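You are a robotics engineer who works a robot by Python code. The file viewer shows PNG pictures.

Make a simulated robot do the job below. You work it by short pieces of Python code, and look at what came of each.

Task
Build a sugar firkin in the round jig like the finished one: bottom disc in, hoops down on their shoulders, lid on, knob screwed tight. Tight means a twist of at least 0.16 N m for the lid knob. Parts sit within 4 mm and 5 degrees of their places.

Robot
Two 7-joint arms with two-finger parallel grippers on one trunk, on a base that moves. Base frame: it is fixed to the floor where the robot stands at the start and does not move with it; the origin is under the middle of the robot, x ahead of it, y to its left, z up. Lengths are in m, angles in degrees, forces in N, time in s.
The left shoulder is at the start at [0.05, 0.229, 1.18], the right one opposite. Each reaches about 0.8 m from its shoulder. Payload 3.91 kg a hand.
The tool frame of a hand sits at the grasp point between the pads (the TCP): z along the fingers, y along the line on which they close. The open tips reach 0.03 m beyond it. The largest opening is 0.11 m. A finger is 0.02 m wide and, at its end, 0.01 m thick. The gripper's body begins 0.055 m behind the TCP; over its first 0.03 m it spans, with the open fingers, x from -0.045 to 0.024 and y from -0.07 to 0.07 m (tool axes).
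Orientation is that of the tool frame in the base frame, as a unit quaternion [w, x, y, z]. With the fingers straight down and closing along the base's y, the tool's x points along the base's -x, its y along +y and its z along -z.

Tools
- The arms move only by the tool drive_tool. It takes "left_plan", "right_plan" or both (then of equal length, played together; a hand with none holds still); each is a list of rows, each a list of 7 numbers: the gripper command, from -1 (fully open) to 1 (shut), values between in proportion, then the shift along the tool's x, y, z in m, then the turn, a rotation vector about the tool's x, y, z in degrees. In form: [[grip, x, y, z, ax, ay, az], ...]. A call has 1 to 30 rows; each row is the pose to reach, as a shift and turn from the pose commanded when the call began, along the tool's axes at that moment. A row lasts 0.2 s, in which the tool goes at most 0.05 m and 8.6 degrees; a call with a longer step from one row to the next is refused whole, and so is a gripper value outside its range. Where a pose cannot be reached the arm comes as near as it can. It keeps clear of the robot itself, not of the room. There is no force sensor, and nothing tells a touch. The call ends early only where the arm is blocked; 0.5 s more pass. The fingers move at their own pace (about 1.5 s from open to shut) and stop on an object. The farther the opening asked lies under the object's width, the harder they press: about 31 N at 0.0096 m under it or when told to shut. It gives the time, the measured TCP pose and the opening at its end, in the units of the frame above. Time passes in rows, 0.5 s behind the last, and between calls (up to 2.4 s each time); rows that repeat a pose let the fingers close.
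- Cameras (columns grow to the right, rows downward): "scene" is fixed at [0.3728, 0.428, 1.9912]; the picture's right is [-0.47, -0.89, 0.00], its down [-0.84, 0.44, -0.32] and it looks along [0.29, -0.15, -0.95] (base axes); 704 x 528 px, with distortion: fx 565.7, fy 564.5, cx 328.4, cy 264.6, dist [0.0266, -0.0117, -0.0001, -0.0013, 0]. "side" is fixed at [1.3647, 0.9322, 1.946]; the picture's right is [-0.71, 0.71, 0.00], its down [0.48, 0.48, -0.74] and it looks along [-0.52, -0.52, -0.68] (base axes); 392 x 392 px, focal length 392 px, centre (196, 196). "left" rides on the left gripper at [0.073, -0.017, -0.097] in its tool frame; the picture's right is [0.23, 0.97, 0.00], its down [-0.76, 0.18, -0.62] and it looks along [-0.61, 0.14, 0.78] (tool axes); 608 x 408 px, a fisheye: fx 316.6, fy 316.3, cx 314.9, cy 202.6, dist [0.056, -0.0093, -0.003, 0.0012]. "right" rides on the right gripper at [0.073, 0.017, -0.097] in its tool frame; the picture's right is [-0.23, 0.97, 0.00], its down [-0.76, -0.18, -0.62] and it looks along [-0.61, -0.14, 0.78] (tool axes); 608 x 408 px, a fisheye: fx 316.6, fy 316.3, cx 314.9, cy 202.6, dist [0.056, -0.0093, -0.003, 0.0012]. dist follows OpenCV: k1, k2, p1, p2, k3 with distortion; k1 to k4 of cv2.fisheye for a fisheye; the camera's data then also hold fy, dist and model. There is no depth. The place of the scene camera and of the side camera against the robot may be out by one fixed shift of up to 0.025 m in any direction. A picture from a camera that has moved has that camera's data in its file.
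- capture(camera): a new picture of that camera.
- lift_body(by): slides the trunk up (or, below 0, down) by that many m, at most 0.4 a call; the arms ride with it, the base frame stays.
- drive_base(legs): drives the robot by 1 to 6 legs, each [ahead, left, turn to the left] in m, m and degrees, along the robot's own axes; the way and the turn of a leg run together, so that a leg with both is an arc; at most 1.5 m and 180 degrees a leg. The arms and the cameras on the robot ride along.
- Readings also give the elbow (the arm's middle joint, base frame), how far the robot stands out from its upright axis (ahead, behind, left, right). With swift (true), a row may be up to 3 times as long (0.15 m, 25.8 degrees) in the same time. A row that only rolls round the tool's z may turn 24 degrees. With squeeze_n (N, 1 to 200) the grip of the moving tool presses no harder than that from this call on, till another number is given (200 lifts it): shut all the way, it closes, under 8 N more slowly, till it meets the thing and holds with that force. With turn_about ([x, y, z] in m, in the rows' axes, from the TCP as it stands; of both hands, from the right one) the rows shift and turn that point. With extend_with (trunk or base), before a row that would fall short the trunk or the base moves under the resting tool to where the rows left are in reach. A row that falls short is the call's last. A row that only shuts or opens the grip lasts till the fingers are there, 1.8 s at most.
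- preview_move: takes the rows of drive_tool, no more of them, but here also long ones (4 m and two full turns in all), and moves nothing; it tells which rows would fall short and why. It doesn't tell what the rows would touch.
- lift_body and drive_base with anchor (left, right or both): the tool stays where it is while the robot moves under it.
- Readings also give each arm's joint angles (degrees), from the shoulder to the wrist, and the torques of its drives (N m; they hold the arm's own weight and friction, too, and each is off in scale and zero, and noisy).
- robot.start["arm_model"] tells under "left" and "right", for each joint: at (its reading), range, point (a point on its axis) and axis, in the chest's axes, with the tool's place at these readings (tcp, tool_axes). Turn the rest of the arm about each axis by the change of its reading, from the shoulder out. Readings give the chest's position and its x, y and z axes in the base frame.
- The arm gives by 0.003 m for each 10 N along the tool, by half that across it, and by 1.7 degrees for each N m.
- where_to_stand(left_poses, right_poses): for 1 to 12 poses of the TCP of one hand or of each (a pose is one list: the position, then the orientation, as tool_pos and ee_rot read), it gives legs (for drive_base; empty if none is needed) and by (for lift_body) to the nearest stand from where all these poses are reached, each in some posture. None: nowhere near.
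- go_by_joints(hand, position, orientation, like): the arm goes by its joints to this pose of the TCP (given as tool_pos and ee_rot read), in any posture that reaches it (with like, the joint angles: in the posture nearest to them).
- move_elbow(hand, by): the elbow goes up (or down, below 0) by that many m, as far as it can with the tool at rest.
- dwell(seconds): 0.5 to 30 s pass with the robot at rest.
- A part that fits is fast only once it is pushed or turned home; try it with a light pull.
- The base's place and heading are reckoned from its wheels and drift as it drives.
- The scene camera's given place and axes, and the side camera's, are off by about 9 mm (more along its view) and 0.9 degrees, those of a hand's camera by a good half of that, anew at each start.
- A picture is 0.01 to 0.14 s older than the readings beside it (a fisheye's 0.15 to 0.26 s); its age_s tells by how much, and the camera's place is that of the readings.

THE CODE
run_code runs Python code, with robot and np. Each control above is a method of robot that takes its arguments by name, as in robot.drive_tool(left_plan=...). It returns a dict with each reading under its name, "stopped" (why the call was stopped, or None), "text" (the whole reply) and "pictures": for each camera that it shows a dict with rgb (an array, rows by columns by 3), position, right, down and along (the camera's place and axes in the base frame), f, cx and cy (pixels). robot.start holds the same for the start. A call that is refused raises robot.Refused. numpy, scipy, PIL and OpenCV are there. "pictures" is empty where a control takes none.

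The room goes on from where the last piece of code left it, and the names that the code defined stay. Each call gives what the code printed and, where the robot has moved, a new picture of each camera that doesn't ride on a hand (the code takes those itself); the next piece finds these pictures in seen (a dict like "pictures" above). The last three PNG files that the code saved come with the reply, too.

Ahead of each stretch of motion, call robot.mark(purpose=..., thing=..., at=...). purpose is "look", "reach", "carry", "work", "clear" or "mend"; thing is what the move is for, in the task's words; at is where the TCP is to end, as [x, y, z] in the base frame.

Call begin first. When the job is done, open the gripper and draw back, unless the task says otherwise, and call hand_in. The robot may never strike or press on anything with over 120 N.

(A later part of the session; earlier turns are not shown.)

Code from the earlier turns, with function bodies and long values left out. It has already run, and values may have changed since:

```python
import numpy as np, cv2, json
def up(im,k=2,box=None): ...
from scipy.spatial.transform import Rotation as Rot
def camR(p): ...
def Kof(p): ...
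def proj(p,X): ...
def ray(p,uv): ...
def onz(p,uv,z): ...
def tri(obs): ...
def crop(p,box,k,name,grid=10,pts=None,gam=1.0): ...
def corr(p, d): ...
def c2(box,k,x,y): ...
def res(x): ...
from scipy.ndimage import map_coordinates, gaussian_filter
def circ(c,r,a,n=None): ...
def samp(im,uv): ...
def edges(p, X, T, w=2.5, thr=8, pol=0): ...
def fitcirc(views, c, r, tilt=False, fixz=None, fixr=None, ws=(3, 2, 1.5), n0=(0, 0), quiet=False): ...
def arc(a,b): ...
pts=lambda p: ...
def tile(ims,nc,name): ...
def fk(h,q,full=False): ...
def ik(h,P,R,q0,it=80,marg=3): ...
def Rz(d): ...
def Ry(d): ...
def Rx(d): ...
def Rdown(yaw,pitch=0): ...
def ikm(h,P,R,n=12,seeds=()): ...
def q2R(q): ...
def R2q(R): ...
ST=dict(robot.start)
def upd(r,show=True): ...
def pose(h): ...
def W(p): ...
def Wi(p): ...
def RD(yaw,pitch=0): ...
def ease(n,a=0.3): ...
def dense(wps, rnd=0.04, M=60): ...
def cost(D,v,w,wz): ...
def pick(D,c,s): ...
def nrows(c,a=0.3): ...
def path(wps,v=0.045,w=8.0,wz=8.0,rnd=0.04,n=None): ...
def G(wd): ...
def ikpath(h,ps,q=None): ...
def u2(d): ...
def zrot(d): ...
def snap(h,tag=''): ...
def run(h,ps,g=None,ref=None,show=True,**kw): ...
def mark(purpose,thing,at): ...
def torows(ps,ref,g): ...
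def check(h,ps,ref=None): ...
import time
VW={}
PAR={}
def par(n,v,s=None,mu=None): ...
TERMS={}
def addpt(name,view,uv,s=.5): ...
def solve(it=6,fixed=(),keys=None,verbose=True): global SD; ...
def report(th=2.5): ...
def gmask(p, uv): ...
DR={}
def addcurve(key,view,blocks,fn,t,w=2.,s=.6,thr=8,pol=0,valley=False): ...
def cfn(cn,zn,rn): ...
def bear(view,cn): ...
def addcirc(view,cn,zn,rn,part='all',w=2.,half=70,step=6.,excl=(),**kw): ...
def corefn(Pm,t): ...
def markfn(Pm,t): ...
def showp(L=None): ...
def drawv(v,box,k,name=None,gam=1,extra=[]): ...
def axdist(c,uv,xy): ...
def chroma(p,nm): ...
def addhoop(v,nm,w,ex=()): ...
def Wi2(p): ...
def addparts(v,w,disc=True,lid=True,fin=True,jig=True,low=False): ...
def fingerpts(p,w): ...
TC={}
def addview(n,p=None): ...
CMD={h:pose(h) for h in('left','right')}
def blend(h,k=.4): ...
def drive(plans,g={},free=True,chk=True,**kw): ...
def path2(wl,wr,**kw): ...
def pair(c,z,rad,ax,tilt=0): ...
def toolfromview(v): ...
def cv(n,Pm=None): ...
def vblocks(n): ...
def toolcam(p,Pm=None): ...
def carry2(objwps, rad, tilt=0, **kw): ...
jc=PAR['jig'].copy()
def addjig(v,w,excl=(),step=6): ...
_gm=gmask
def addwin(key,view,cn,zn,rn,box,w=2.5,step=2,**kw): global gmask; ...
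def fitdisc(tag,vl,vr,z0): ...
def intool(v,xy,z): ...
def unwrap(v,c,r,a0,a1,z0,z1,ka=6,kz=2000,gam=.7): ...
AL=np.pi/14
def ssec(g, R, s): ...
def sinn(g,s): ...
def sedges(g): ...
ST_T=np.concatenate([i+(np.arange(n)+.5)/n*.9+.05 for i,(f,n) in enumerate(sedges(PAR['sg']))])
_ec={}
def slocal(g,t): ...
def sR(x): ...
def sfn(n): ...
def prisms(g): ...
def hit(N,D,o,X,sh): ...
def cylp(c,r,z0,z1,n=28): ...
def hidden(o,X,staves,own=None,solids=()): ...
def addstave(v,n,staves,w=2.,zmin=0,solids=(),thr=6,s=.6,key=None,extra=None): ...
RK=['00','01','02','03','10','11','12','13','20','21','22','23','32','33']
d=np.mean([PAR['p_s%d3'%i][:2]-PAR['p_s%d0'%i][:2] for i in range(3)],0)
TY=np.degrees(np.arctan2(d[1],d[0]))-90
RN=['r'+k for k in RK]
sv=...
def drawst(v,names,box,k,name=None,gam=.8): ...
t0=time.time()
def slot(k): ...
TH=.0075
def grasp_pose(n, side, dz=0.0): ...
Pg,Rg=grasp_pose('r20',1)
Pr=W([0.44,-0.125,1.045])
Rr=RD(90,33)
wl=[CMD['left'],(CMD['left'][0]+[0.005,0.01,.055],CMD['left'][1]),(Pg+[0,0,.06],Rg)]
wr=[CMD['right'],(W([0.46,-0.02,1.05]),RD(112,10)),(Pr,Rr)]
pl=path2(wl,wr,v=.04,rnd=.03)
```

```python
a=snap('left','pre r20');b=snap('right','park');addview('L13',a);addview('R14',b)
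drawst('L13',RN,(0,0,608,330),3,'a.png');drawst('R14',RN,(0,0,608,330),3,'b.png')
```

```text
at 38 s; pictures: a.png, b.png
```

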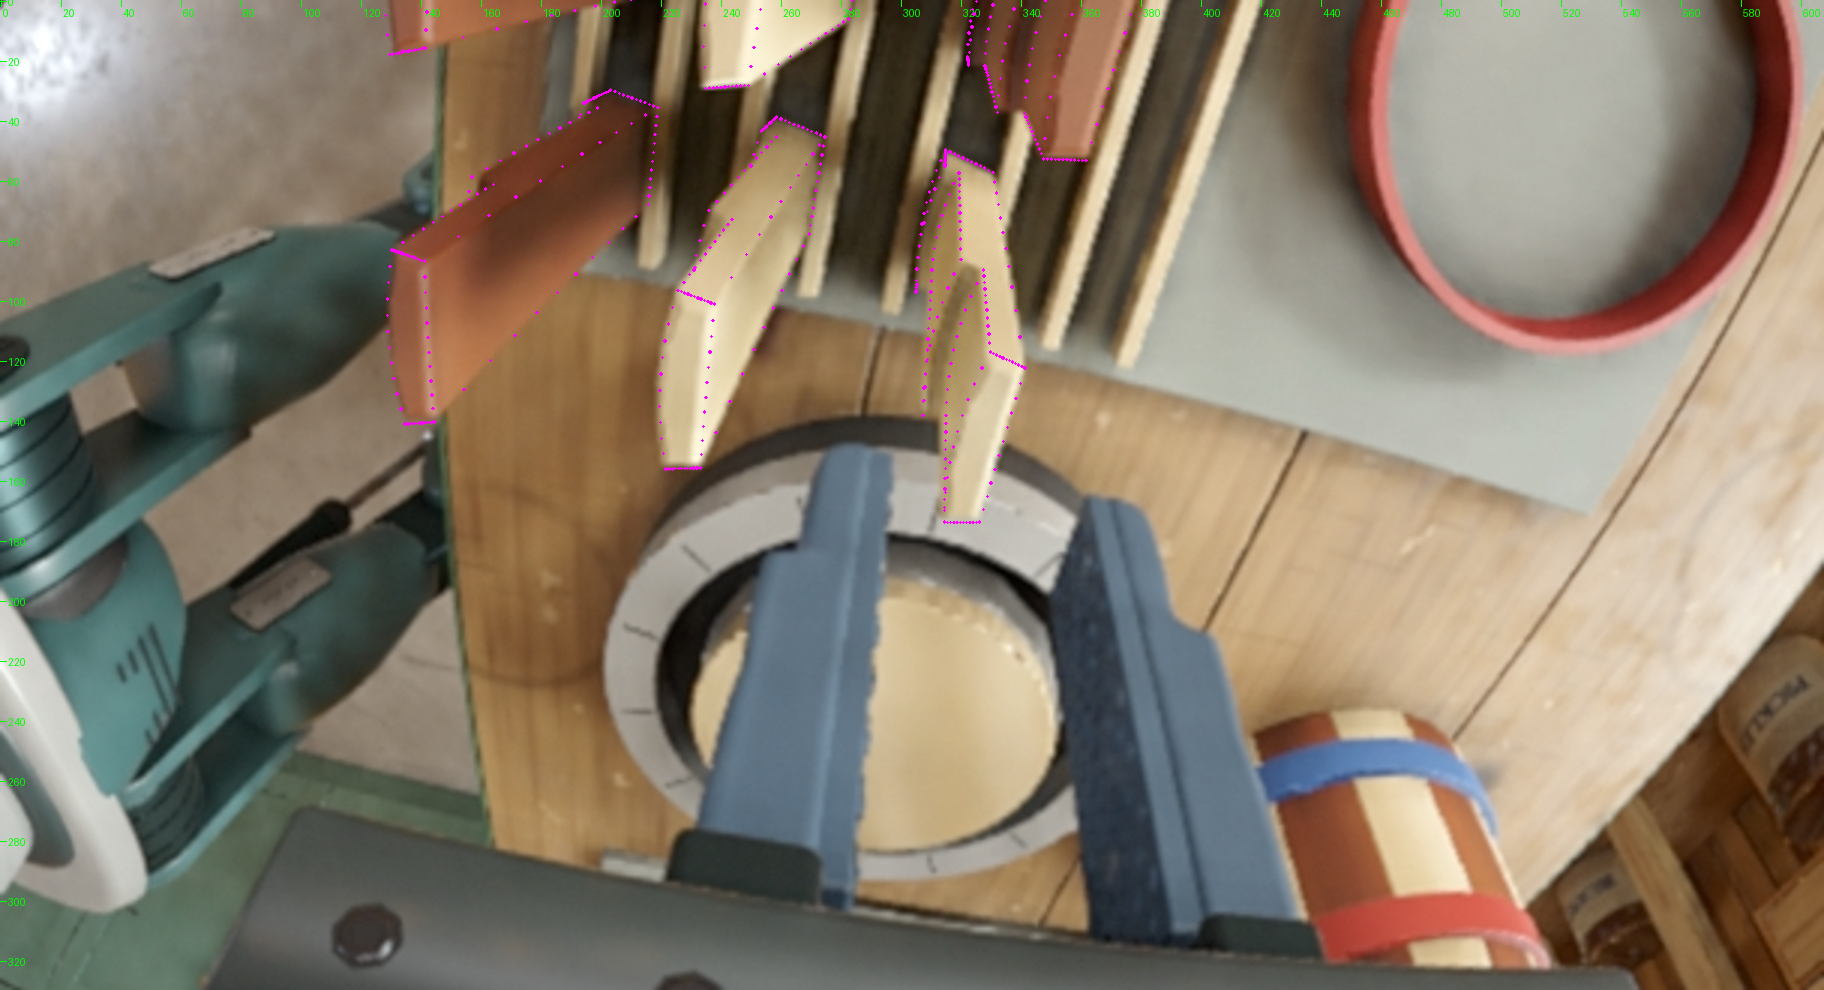

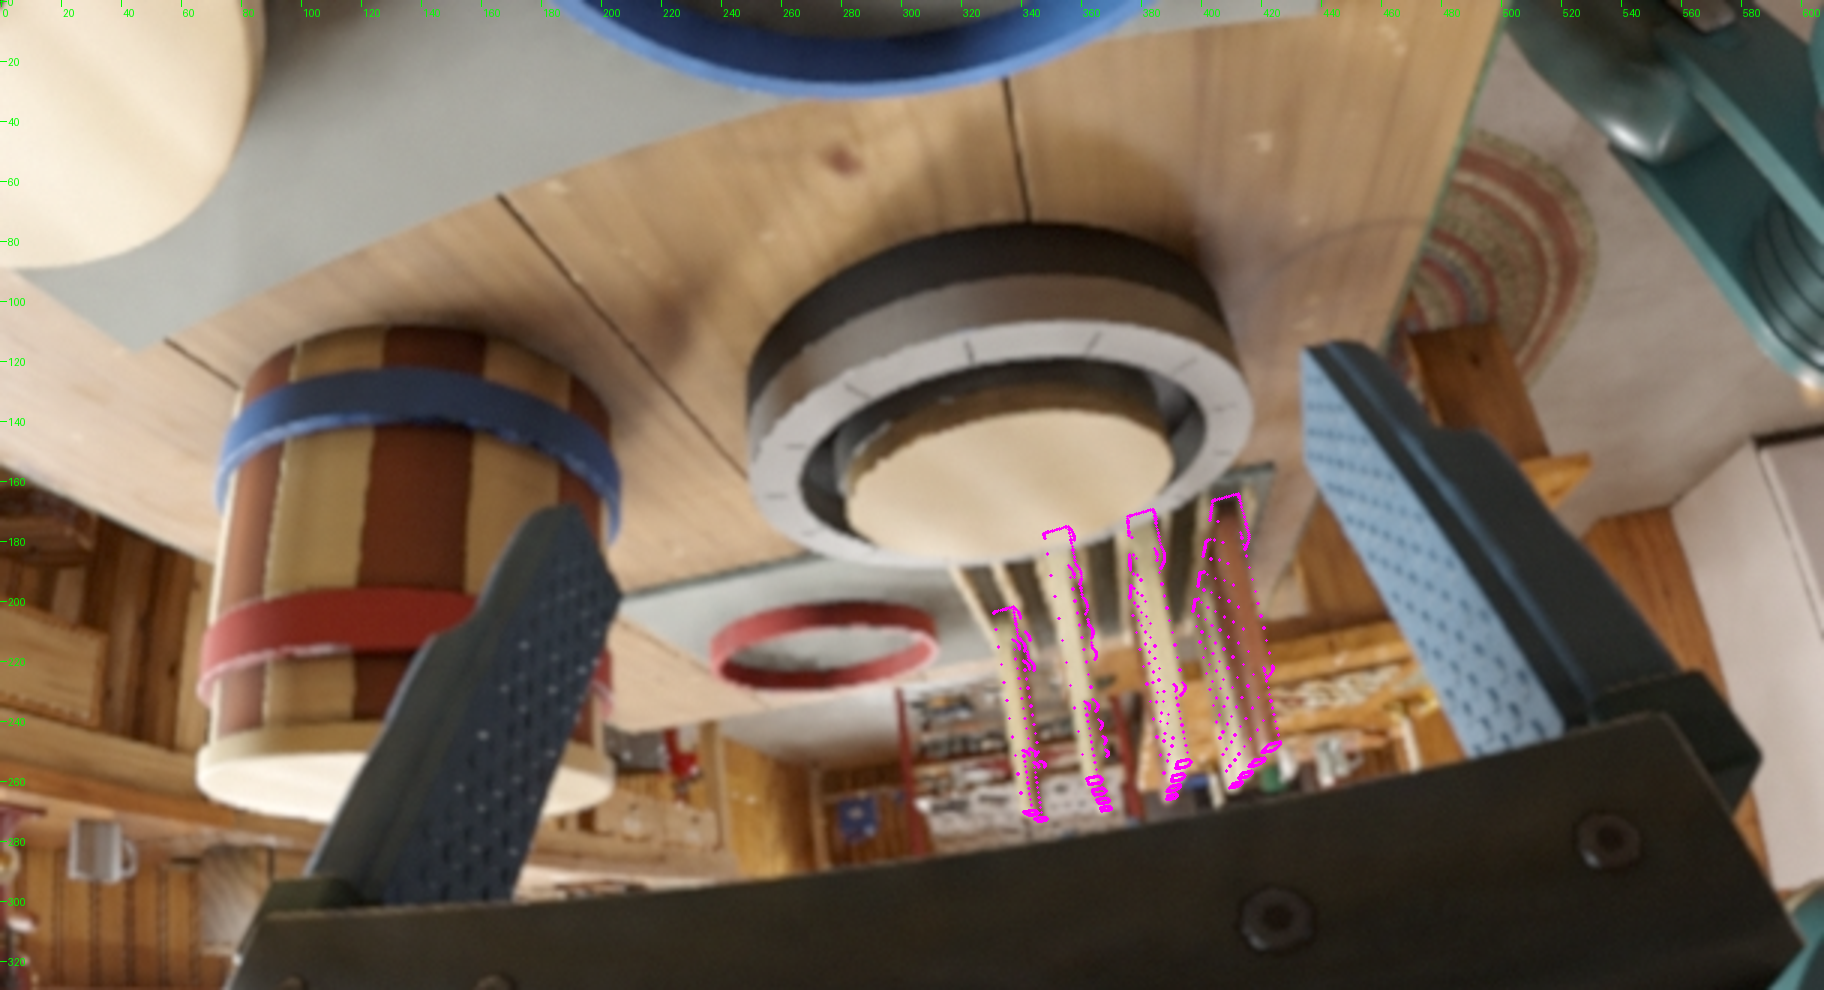

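```python
def edges(p,X,T,w=2.5,thr=8,pol=0):
    u=proj(p,X);t=proj(p,X+1e-4*T)-u;t/=np.linalg.norm(t,axis=1,keepdims=True);n=np.c_[t[:,1],-t[:,0]]
    s=np.arange(-w-.5,w+.51,.25)
    v=sum(samp(p['rgb'],u[:,None]+n[:,None]*s[None,:,None]+t[:,None]*o) for o in(-.7,0,.7))/3
    g0=np.linalg.norm(v[:,4:]-v[:,:-4],axis=2)
    v=(np.clip(v,0,255)/255)**GAM
    d=v[:,4:]-v[:,:-4]; g=np.linalg.norm(d,axis=2)
    if pol: g=g*(np.sign(d.sum(2))==pol)
    ss=s[2:-2]; i=g.argmax(1);k=np.arange(len(u)); ok=(i>0)&(i<len(ss)-1)&(g0[k,i]>thr)
    i=np.clip(i,1,len(ss)-2);a,b,c=g[k,i-1],g[k,i],g[k,i+1]
    off=ss[i]+.25*.5*(a-c)/np.minimum(a-2*b+c,-1e-12)
    return u+n*off[:,None],n,ok
GAM=2.6
_sc={}
def samp(im,uv):
    from scipy.ndimage import spline_filter
    k=id(im)
    if k not in _sc or _sc[k][0] is not im:
        if len(_sc)>40: _sc.clear()
        _sc[k]=(im,[spline_filter(im[...,j].astype(float),3,mode='nearest') for j in range(3)])
    return np.stack([map_coordinates(c,[uv[...,1],uv[...,0]],order=3,mode='nearest',prefilter=False) for c in _sc[k][1]],-1)
sv['L13']=['r20','r10','r00','r21','r11'];sv['R14']=['r20','r10','r00']
par('jzm',[.884]);par('jzt',[.862]);par('jrb',[.108])
DX=[(PAR['jig'],.906,.918,.0705)]
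for w in(2.5,1.5):
    for v,L in sv.items():
        for n in L: addstave(v,n,RN,w if v[0] in'LR' else min(w,1.5),zmin=.882 if v!='R14' else .91,s=.6 if v[0] in'LR' else 1.)
    for v in('L13','R14','L12','R13','L11','R12'):
        addjig(v,w,excl=DX,step=4);TERMS.pop(('c','core',v),None);DR.pop(('core',v),None)
        if v in('L13','R14','L12','R13'): addcirc(v,'hd7','hd7z','dr','far',w,half=100,step=4,thr=4)
    for v in('L4','R6'): addjig(v,w,excl=[(jc,.962,.978,.074)],step=4)
    for v in('scene0','side0','left0','right0','L1','R1','R2','L2'): addjig(v,w)
    for v in('L13','R14','L11','R12','R2'): addcirc(v,'jig','jzm','jro','near',w+1,half=50,step=4,thr=4);addcirc(v,'jig','jzt','jrb','near',w+1,half=50,step=4,thr=4)
    addcirc('R14','jig','jz','jro','all',w,step=4)
    solve(2)
showp(['sg','zb','zm','jz','jzm','jzt','jrb','jro','jri','jap','jig','jph','hd7','dr','fing','cam_left','cam_right','v_L13','v_R14'])
g=PAR['sg'];print('thick',(g[1:4]-g[0])*1e3,'inner width',2*sinn(g,1)[1]*1e3)
drawst('L13',RN,(190,0,400,190),7,'a.png')
```

```text
iters 2 n 6903 med 0.3 rms 0.74
iters 2 n 6934 med 0.29 rms 0.59
sg [0.0716 0.0795 0.0847 0.0889 0.0005 0.0242 0.1066 0.1501] [0.0008 0.0008 0.0008 0.0008 0.0002 0.0018 0.0018 0.0018]
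zb [0.869] [0.0018]
zm [0.8668] [0.0006]
jz [0.9049] [0.0004]
jzm [0.8854] [0.0004]
jzt [0.8591] [0.0004]
jrb [0.108] [0.0001]
jro [0.1078] [0.0001]
jri [0.0883] [0.0001]
jap [0.0691] [0.0001]
jig [0.7108 0.1604] [0.0002 0.0002]
jph [0.0108] [0.0008]
hd7 [0.7096 0.1601] [0.0002 0.0002]
dr [0.0687] [0.0001]
fing [0.0096 0.056  0.029 ] [0.0002 0.0002 0.0006]
cam_left [-0.0042 -0.0071 -0.0002  0.0022 -0.0061 -0.003 ] [0.0002 0.0003 0.0005 0.0014 0.0015 0.0008]
cam_right [ 0.0012 -0.0015  0.0039 -0.008   0.0043  0.0056] [0.0002 0.0003 0.0005 0.0014 0.0016 0.0007]
v_L13 [ 0.0002  0.0006  0.0002  0.0015  0.0019 -0.0028] [0.0003 0.0003 0.0003 0.0008 0.0009 0.001 ]
v_R14 [-0.0003  0.0002  0.0001  0.0018  0.0014 -0.001 ] [0.0004 0.0004 0.0004 0.0009 0.0009 0.0008]
thick [ 7.9061 13.0696 17.3419] inner width 31.744888382401214
at 38 s; pictures: a.png
```

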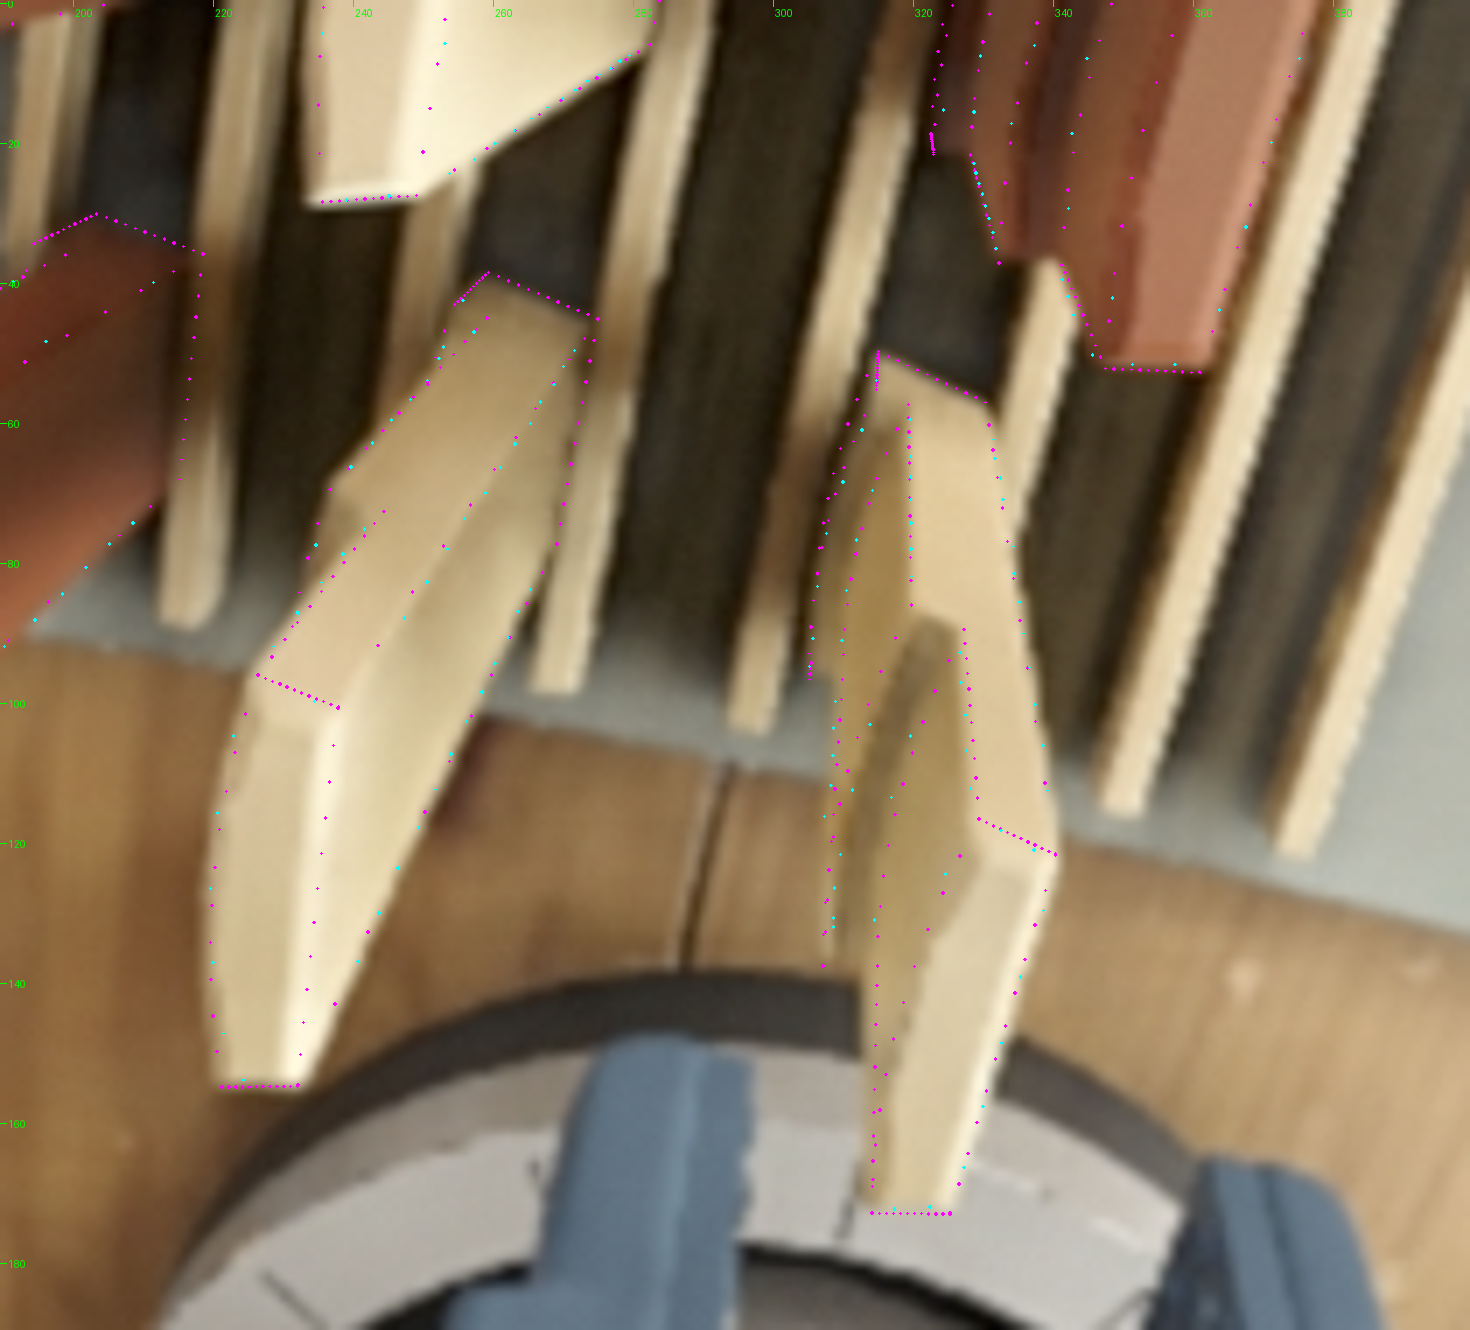

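```python
GAM=2.2;TH=.008
def lsolve(free,keys,it=4):
    keys=[k for k in keys if k in TERMS]
    if keys: solve(it,fixed=[n for n in PAR if n not in free],keys=keys,verbose=False)
def vkeys(v): return [k for k,t in TERMS.items() if t[0]==v]
def dropv(v):
    for k in vkeys(v): del TERMS[k]
def sync(h,v,k=.5):
    P,R=toolfromview(v);Pc,Rc_=CMD[h];print('  view-cmd',((P-Pc)*1e3).round(1),np.degrees(Rot.from_matrix(R@Rc_.T).as_rotvec()).round(2))
    CMD[h]=(Pc+k*(P-Pc),Rot.from_rotvec(k*Rot.from_matrix(R@Rc_.T).as_rotvec()).as_matrix()@Rc_)
sync('left','L13')
Pg,Rg=grasp_pose('r20',1)
mark('reach','light stave',Pg)
ps=path([CMD['left'],(Pg+[0,0,.03],Rg),(Pg,Rg)],v=.02,rnd=.01)
r=drive({'left':ps+[ps[-1]]},{'left':[G(.028)]*len(ps)+[1]})
```

```text
view-cmd [ 0.1 -0.4 -0.4] [0.   0.15 0.14]
t 40.3 left n5 stop None dP [-2.  -1.1 -0.1] dR [0.   0.   0.02] w 0.008 q [108, 62, -121, 108, 93, -73, -47] chest 1.2538
at 40 s; pictures: scene, side
```

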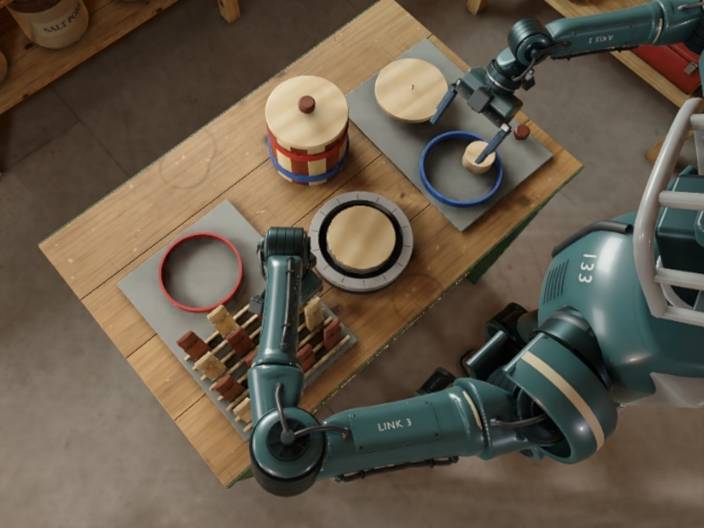

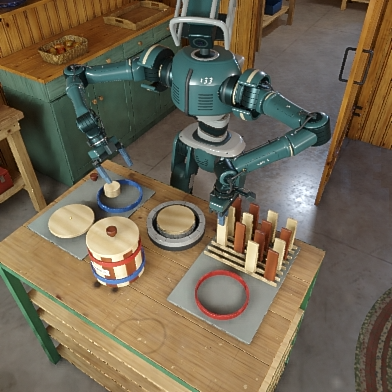

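```python
VT=(np.array([0,0,1.0]),Rdown(0))
def inhand(p,side,name='hs',show=None,ws=(3,2,1.5)):
    # stave pose in a virtual world where the tool stands exactly at VT
    q=dict(p);t=TC[p['cam']];q['position']=VT[0]+VT[1]@t['position']
    for k in('right','down','along'): q[k]=VT[1]@t[k]
    q['tcp'],q['R']=VT;q['epoch']=None;VW['H']=q;dropv('H')
    ph=-90*side;x0=np.r_[VT[0]-TH/2*u2(ph)-[0,0,PAR['sg'][7]-.005],np.radians(ph),0,0]
    par(name,x0,[.0015,.0005,.0007,.006,.004,.01])
    for w in ws:
        n=addstave('H',name,[name],w,thr=8);lsolve([name],vkeys('H'))
    x=PAR[name];r_=TERMS['c',name,'H'][2](cv('H'),PAR)
    print('  in hand mm',((x-x0)[:3]*1e3).round(1),'deg',np.degrees((x-x0)[3:]).round(2),'n',n,'med',np.median(abs(r_)).round(2),'sd',(SD[name][:3]*1e3).round(1))
    if show: drawst('H',[name],(250,20,420,260),5,show)
    dropv('H')
    return VT[1].T@(x[:3]-VT[0]),VT[1].T@sR(x)
a=snap('left','held r20');print(ST['left_width'])
IH=inhand(a,1,show='a.png');up(a['rgb']).save('b.png')
```

```text
0.008
  in hand mm [0.8 0.5 0.2] deg [ 0.21  0.13 -0.1 ] n 35 med 0.57 sd [0.4 0.1 0.7]
at 40 s; pictures: a.png, b.png
```

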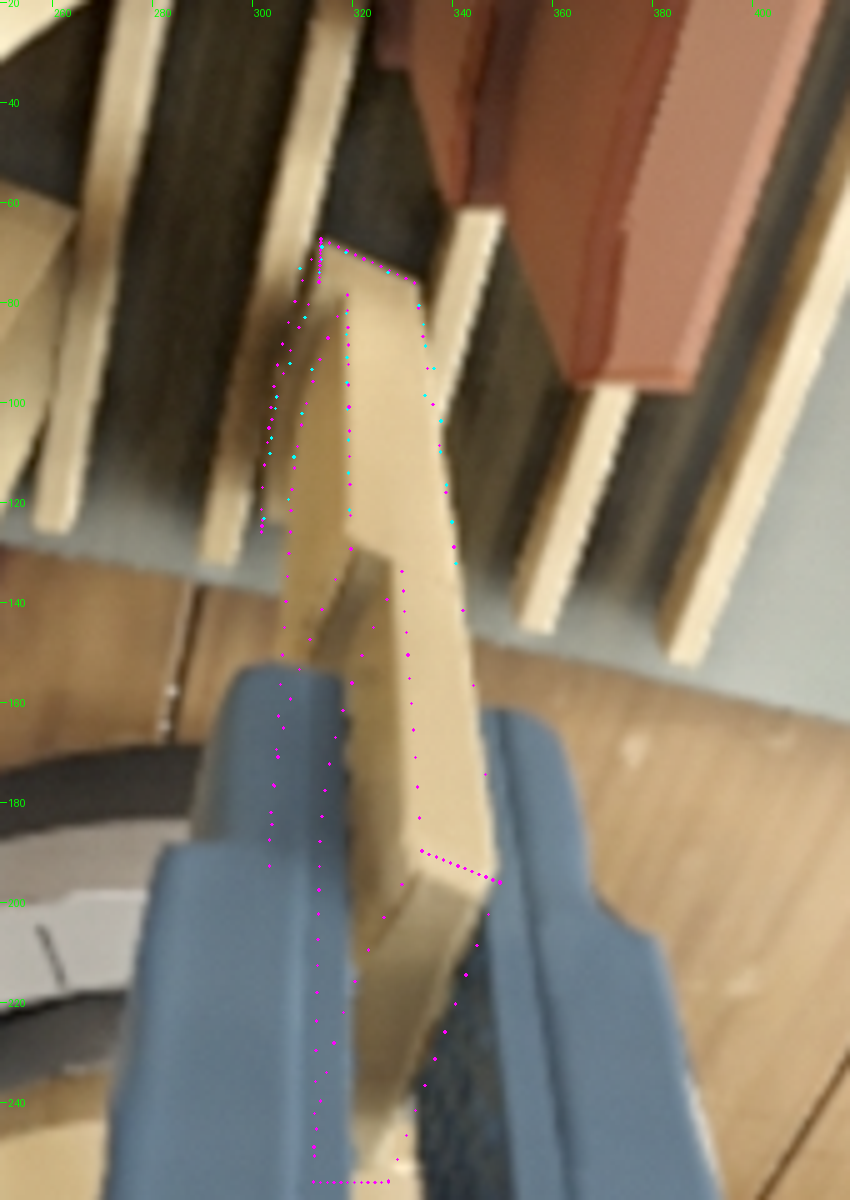

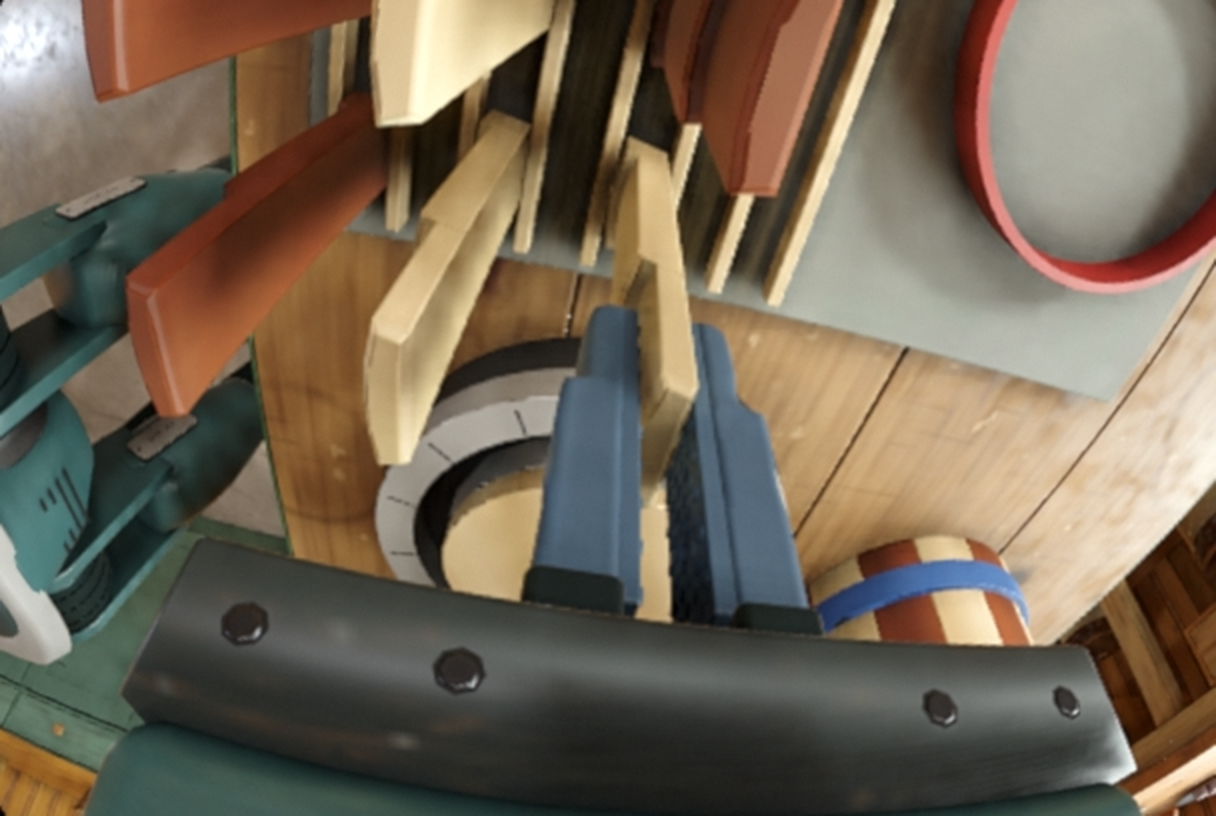

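```python
def boxp(P,R,lo,hi):
    N=np.r_[R.T,-R.T];return N,np.r_[R.T@P+hi,-(R.T@P+lo)]
def fingers(P,R,w):
    o=[]
    for s in(1,-1):
        for z0,z1,t in((-.06,.012,.018),(0,.031,.011)):
            y=sorted([s*(w/2+.0003),s*(w/2+t+.001)]);o.append(boxp(P,R,np.array([-.0112,y[0],z0]),np.array([.0112,y[1],z1])))
    return o
def bodymask(p,uv):
    ins=(uv[:,0]>3)&(uv[:,1]>3)&(uv[:,0]<p['rgb'].shape[1]-4)&(uv[:,1]<p['rgb'].shape[0]-4)
    if p['cam'] in('left','right'): ins&=uv[:,1]<(262 if p['cam']=='left' else 232)
    return ins
def addstave(v,n,staves,w=2.,zmin=0,solids=(),thr=6,s=.6,key=None,extra=None,t=None):
    global gmask
    t=ST_T if t is None else t
    X=sfn(n)(PAR,t);solids=list(solids)
    if VW[v]['cam'] in TC: solids+=fingers(*toolfromview(v),VW[v].get('w',.11))
    k=~hidden(cv(v)['position'],X,staves,n,solids)&(X[:,2]>zmin)
    if extra is not None: k&=extra(X)
    if k.sum()<3: TERMS.pop(('c',key or n,v),None);return 0
    gmask=bodymask
    try: return addcurve(key or n,v,[n,'sg'],sfn(n),t[k],w,s=s,thr=thr)
    finally: gmask=_gm
ST_T=np.concatenate([i+(np.arange(n+2)+.5)/(n+2)*.9+.05 for i,(f,n) in enumerate(sedges(PAR['sg']))])
IH=inhand(a,1,show='a.png')
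INRACK=list(RN);PLACED={}
RA=.0703;ZF=float(PAR['jzm'][0])
def slotpose(k,dr=0,dt=0,z=None):
    ph=slot(k);return np.r_[PAR['jig'],ZF if z is None else z]+(RA+dr)*u2(ph)+dt*u2(ph+90),Rz(ph)
def toolfor(sp,IH):
    R=sp[1]@IH[1].T;return sp[0]-R@IH[0],R
def outline(P,R,top=False):
    g=PAR['sg'];Rr=g[1] if top else g[3]
    c=[sinn(g,1),sinn(g,-1),ssec(g,Rr,-1),np.array([Rr-g[0],0]),ssec(g,Rr,1)]
    X=np.concatenate([[c[i]+(c[(i+1)%5]-c[i])*t for t in np.linspace(0,1,12)] for i in range(5)])
    return P[:2]+X@R[:2,:2].T
from scipy.spatial import cKDTree
def clearance(ps,IH,others,w=.008):
    if not others: return None
    ob=cKDTree(np.concatenate([outline(PAR[n][:3],sR(PAR[n])) for n in others]));ot=cKDTree(np.concatenate([outline(PAR[n][:3],sR(PAR[n]),True) for n in others]))
    ztop=max(PAR[n][2] for n in others)+PAR['sg'][7];out=[]
    fp=np.array([[x,s*(w/2+y),0] for s in(1,-1) for x in(-.01,0,.01) for y in(0,.009,.018)])
    D=dense([(p,r) for p,r in ps],rnd=0,M=4)
    for p,r in D:
        d=9
        if IH is not None: d=ob.query(outline(p+r@IH[0],r@IH[1]))[0].min()
        if p[2]-.032<ztop: d=min(d,ot.query((p+fp@r.T)[:,:2])[0].min())
        out.append(d)
    out=np.array(out)*1e3;m=len(out)//len(ps)+1;return [int(min(out[i:i+m].min(),99)) for i in range(0,len(out),m)]
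ZC=.928;ZH=.9095
def carrypath(n,k,side,IH,via,dt=None,app=(.006,.03)):
    # side +1: open side is clockwise.  via: robot-frame xy points of the stave
    P0_,R0=CMD['left'];sp0=(P0_+R0@IH[0],R0@IH[1]);ph0=np.degrees(np.arctan2(sp0[1][1,0],sp0[1][0,0]))%360
    ph1=slot(k)%360
    if side>0 and ph1<150: ph1+=360
    dt=-side*.002 if dt is None else dt
    pts=[sp0[0],np.r_[sp0[0][:2],ZC]]+[np.r_[W([*v,0])[:2],ZC] for v in via]+[slotpose(k,app[0],-side*app[1],ZC)[0],slotpose(k,.0025,dt,ZC-.006)[0],slotpose(k,.0025,dt,ZH)[0]]
    L=np.r_[0,0,np.cumsum([np.linalg.norm(b-a_) for a_,b in zip(pts[1:-3],pts[2:-2])])];fr=np.r_[L/L[-1],1,1]
    wps=[CMD['left']]
    for i in range(1,len(pts)):
        M=Rz((ph1-ph0)*fr[i])@sp0[1] if fr[i]<1 else Rz(ph1)
        wps.append((*toolfor((pts[i],M),IH),zrot((ph1-ph0)*(fr[i]-fr[i-1]))))
    near=lambda p:.018 if min(np.linalg.norm(p-wps[0][0])/.03,np.linalg.norm(p-wps[-1][0])/.04)<1 else .04
    return path(wps,v=near,w=8.3,wz=8.3,rnd=[.025]+[.03]*len(via)+[.012,.005])
INRACK.remove('r20')
ps=carrypath('r20',0,1,IH,[(.445,.25)],app=(.012,-.02));print(len(ps),clearance([CMD['left']]+ps,IH,INRACK));print(ikpath('left',ps)[[0,8,16,-1]].round(0))
```

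```text
in hand mm [0.8 0.4 0.9] deg [-0.16  0.2   0.36] n 67 med 0.92 sd [0.3 0.1 0.6]
28 [24, 24, 24, 24, 34, 33, 33, 34, 40, 48, 58, 67, 75, 85, 94, 99, 99, 99, 99, 99, 99, 99, 99, 99, 99, 99, 99, 99]
[[ 108.   62. -121.  108.   94.  -73.  -46.    0.]
 [ 114.   54. -118.  108.  100.  -78.    8.    0.]
 [ 113.   40. -119.   98.  105.  -74.   75.    0.]
 [ 110.   23. -123.   84.  112.  -69.  142.    0.]]
at 40 s; pictures: a.png
```

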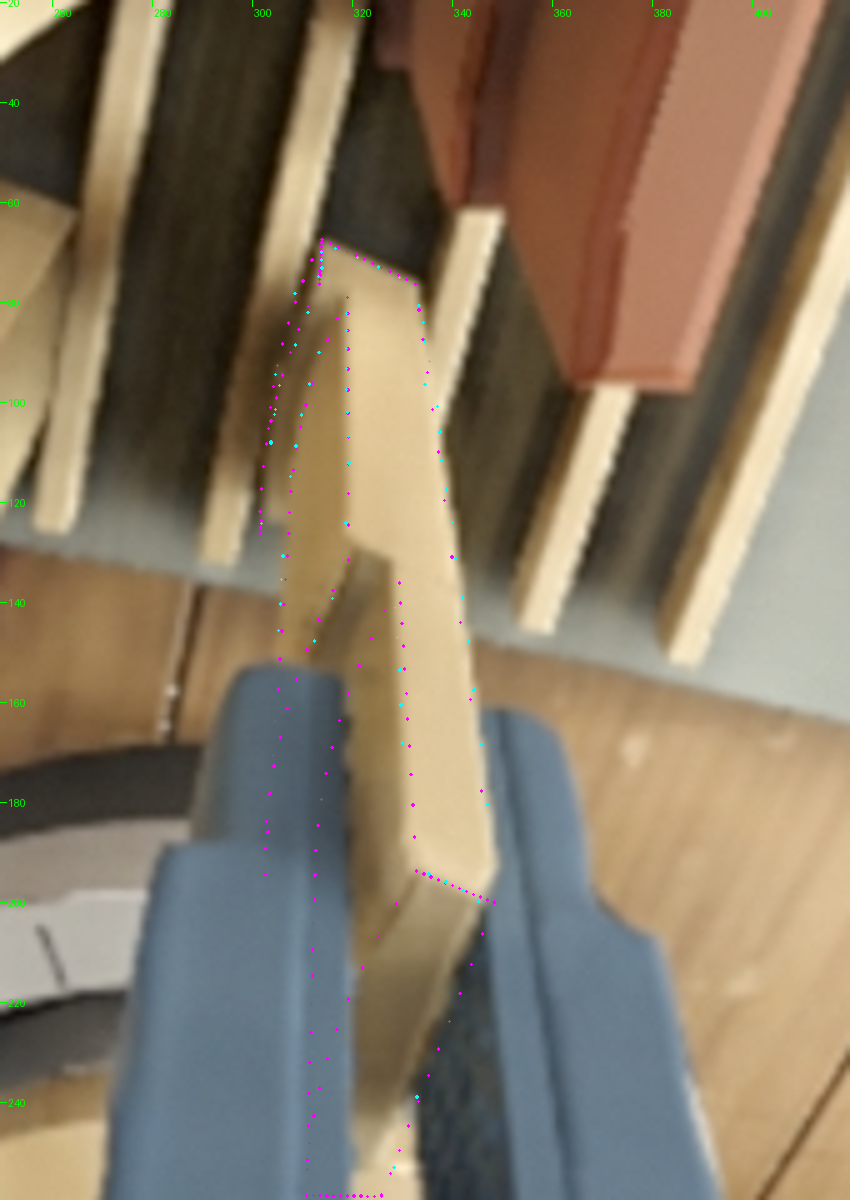

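```python
par('sg',[.0702,.0791,.0832,.0873,.0003,.0242,.1066,.1501],[.0002,.0004,.0004,.0004,.0003,.001,.001,.0005]);TH=.009
IH=inhand(a,1)
for w in(2,1.5):
    addstave('H','hs',['hs'],w,thr=6)
    for n in sv['L13']: addstave('L13',n,RN,w,zmin=.882)
    lsolve(['hs','sg','v_L13']+RN,vkeys('H')+vkeys('L13')+[k for k in TERMS if k[0]=='c' and k[2] in('L12','L4','L1','left0','R1','scene0','side0','R14') and isinstance(k[1],str) and k[1] in RN]+[('z',n) for n in RN],2)
g=PAR['sg'];print(g,'thick',(g[1:4]-g[0])*1e3,'inner width',2*sinn(g,1)[1]*1e3)
IH=inhand(a,1,show='a.png')
```

```text
in hand mm [ 1.  -0.2 -0.2] deg [-0.22  0.16 -0.32] n 70 med 0.55 sd [0.3 0.1 0.6]
[0.0703 0.0785 0.0835 0.0876 0.0002 0.024  0.1067 0.15  ] thick [ 8.2414 13.2497 17.3099] inner width 31.637092861641452
  in hand mm [0.9 0.1 0.3] deg [-0.03  0.47 -0.41] n 66 med 0.65 sd [0.3 0.1 0.6]
at 40 s; pictures: a.png
```

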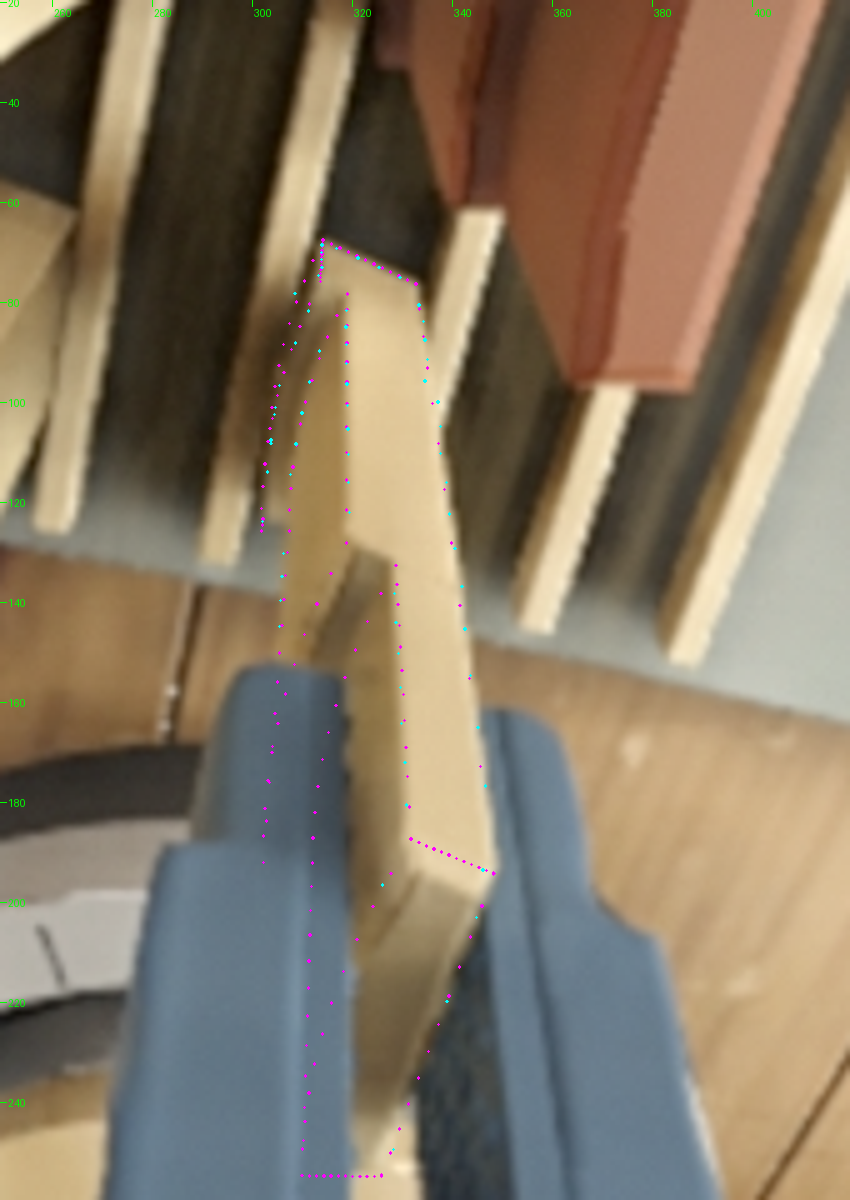

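```python
_se=sedges
def sedges(g):
    E=_se(g)
    def line(a,b): a=np.array(a);b=np.array(b);return lambda t:a+(b-a)*t[:,None]
    for s in(1,-1):
        E.append((line([*ssec(g,g[3],s),g[5]],[*ssec(g,g[2],s),g[5]]),1));E.append((line([*ssec(g,g[2],s),g[6]],[*ssec(g,g[1],s),g[6]]),1))
    return E
_ec.clear()
ST_T=np.concatenate([i+(np.arange(n+2)+.5)/(n+2)*.8+.1 for i,(f,n) in enumerate(sedges(PAR['sg']))])
ST_H=ST_T[slocal(PAR['sg'],ST_T)[:,2]<.147];TH=.0085
def inhand(p,side,name='hs',show=None,ws=(3,2,1.5),extra=None):
    q=dict(p);t=TC[p['cam']];q['position']=VT[0]+VT[1]@t['position']
    for k in('right','down','along'): q[k]=VT[1]@t[k]
    q['tcp'],q['R']=VT;q['epoch']=None;VW['H']=q;dropv('H')
    ph=-90*side;x0=np.r_[VT[0]-TH/2*u2(ph)-[0,0,PAR['sg'][7]-.005],np.radians(ph),0,0]
    par(name,x0,[.0015,.0005,.0005,.003,.003,.003])
    for w in ws:
        n=addstave('H',name,[name],w,thr=6,t=ST_H,extra=extra);lsolve([name],vkeys('H'))
    x=PAR[name];r_=TERMS['c',name,'H'][2](cv('H'),PAR)
    print('  in hand mm',((x-x0)[:3]*1e3).round(1),'deg',np.degrees((x-x0)[3:]).round(2),'n',n,'med',np.median(abs(r_)).round(2))
    if show: drawst('H',[name],(250,20,420,260),5,show)
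    dropv('H')
    return VT[1].T@(x[:3]-VT[0]),VT[1].T@sR(x)
IH=inhand(a,1)
ps=carrypath('r20',0,1,IH,[(.445,.25)],dt=0,app=(.012,-.02))
mark('carry','light stave',toolfor(slotpose(0),IH)[0])
r=drive({'left':ps})
```

```text
in hand mm [ 0.5  0.2 -0.4] deg [-0.03  0.41 -0.25] n 77 med 0.86
t 46.2 left n28 stop None dP [-0.4 -0.   0.6] dR [ 0.14 -0.12 -0.18] w 0.008 q [111, 24, -123, 85, 112, -69, 141] chest 1.2526
at 46 s; pictures: scene, side
```

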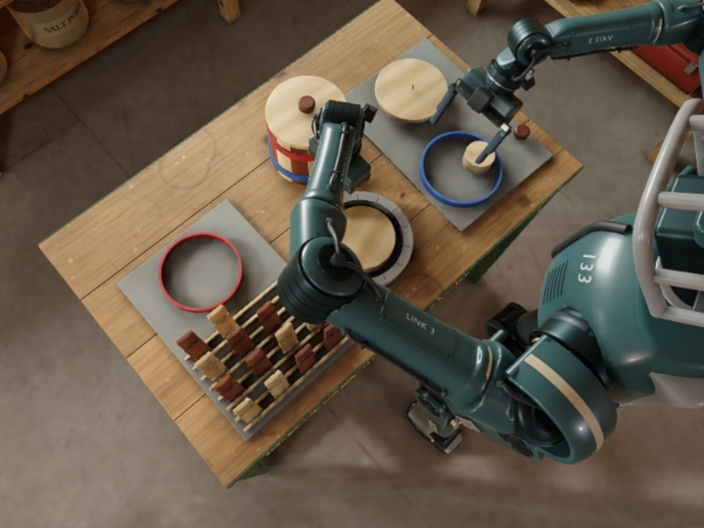

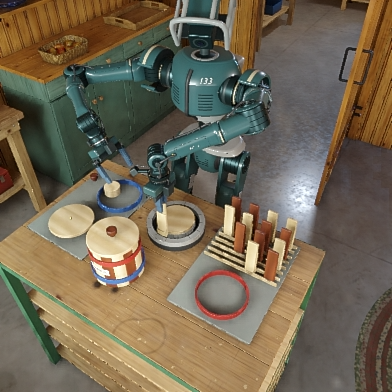

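```python
NV=[100]
def stsolids(names):
    o=[]
    for n in names:
        x=PAR[n];R=sR(x)
        for N,D in prisms(PAR['sg']): Nw=N@R.T;o.append((Nw,D+Nw@x[:3]+.002))
    return o
def setst(n,P,R,s=None):
    yaw=np.arctan2(R[1,0],R[0,0]);t=Rot.from_matrix(R@Rz(np.degrees(yaw)).T).as_rotvec();par(n,np.r_[P,yaw,t[:2]],s)
def addjig2(v,w,staves,solids=()):
    global gmask
    o=cv(v)['position'];sol=[cylp(PAR['hd7'],.0705,.905,.919)]+list(solids)+stsolids(staves)
    if VW[v]['cam'] in TC: sol+=fingers(*toolfromview(v),VW[v].get('w',.11))
    def vis(fn,t):
        t=np.array(t,float);X=fn(PAR,t);h=np.zeros(len(t),bool)
        for N,D in sol: h|=hit(N,D,o,X,-.001)
        return t[~h]
    gmask=bodymask;n=0
    try:
        for key,bl,fn,t,kw in[('ri',['jig','jz','jri'],cfn('jig','jz','jri'),np.arange(0,360,3),{}),('ro',['jig','jz','jro'],cfn('jig','jz','jro'),np.arange(0,360,3),dict(s=1.)),
                ('marks',['jig','jph','jz'],markfn,[k+f for k in range(14) for f in(.2,.4,.6)],dict(s=.4,thr=5,valley=True))]:
            t=vis(fn,t)
            if len(t)>2: n+=addcurve(key,v,bl,fn,t,w,**kw)
    finally: gmask=_gm
    return n
def locate(h,tag,held=None,ws=(4,2.5,1.5)):
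    p=snap(h,tag);NV[0]+=1;v=h[0].upper()+str(NV[0]);addview(v,p)
    for w in ws:
        st=list(PLACED.values())
        if held is not None:
            P,R=toolfromview(v);setst('held',P+R@held[0],R@held[1]);st=st+['held']
        n=addjig2(v,w,st+INRACK);lsolve(['v_'+v],vkeys(v))
    r_=np.concatenate([TERMS[k][2](cv(v),PAR) for k in vkeys(v)]);print('  jig pts',n,'med',np.median(abs(r_)).round(2),'v',(PAR['v_'+v]*1e3).round(1))
    return v,p
def slotdev(k,P,R):
    P0_,R0=slotpose(k);d=R0.T@(P-P0_);a_=np.degrees(R0.T@Rot.from_matrix(R@R0.T).as_rotvec())
    return 'foot rad %.1f tan %.1f z %.1f | lean out %.2f lean ccw %.2f yaw %.2f'%(*(d*1e3),a_[1],-a_[0],a_[2])
def hover(k,side,show='a.png'):
    global IH
    v,p=locate('left','hover%d'%k,IH);IH=inhand(p,side)
    P,R=toolfromview(v);sp=(P+R@IH[0],R@IH[1]);setst('held',*sp);print('  ',slotdev(k,*sp))
    if show: drawall(v,(150,0,480,260),4.5,show,['held'])
    return v,sp
def drawall(v,box,k,name,more=[],gam=.75):
    names=list(PLACED.values())+more;pts=[]
    for n in names:
        t=np.concatenate([i+np.linspace(0,.999,8) for i in range(20)]);X=sfn(n)(PAR,t);pts.append((proj(cv(v),X[~hidden(cv(v)['position'],X,names,n)]),(255,0,255)))
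    return crop(VW[v],box,k,name,grid=20,gam=gam,pts=pts+[e for (kk,vv),e in DR.items() if vv==v])
v,sp=hover(0,1)
vr,pr=locate('right','hover0');drawall(vr,(220,70,440,290),5,'b.png',['held'])
```

```text
jig pts 185 med 0.24 v [ 0.6  1.1 -2.2 -1.   1.3  3.1]
  in hand mm [-0.6 -0.5  0.1] deg [-0.06  0.27  0.04] n 73 med 0.52
   foot rad 1.9 tan -0.3 z 27.7 | lean out -0.15 lean ccw 0.03 yaw -0.11
  jig pts 190 med 0.19 v [ 0.3  0.  -0.3  0.1  1.3  0.7]
at 46 s; pictures: a.png, b.png
```

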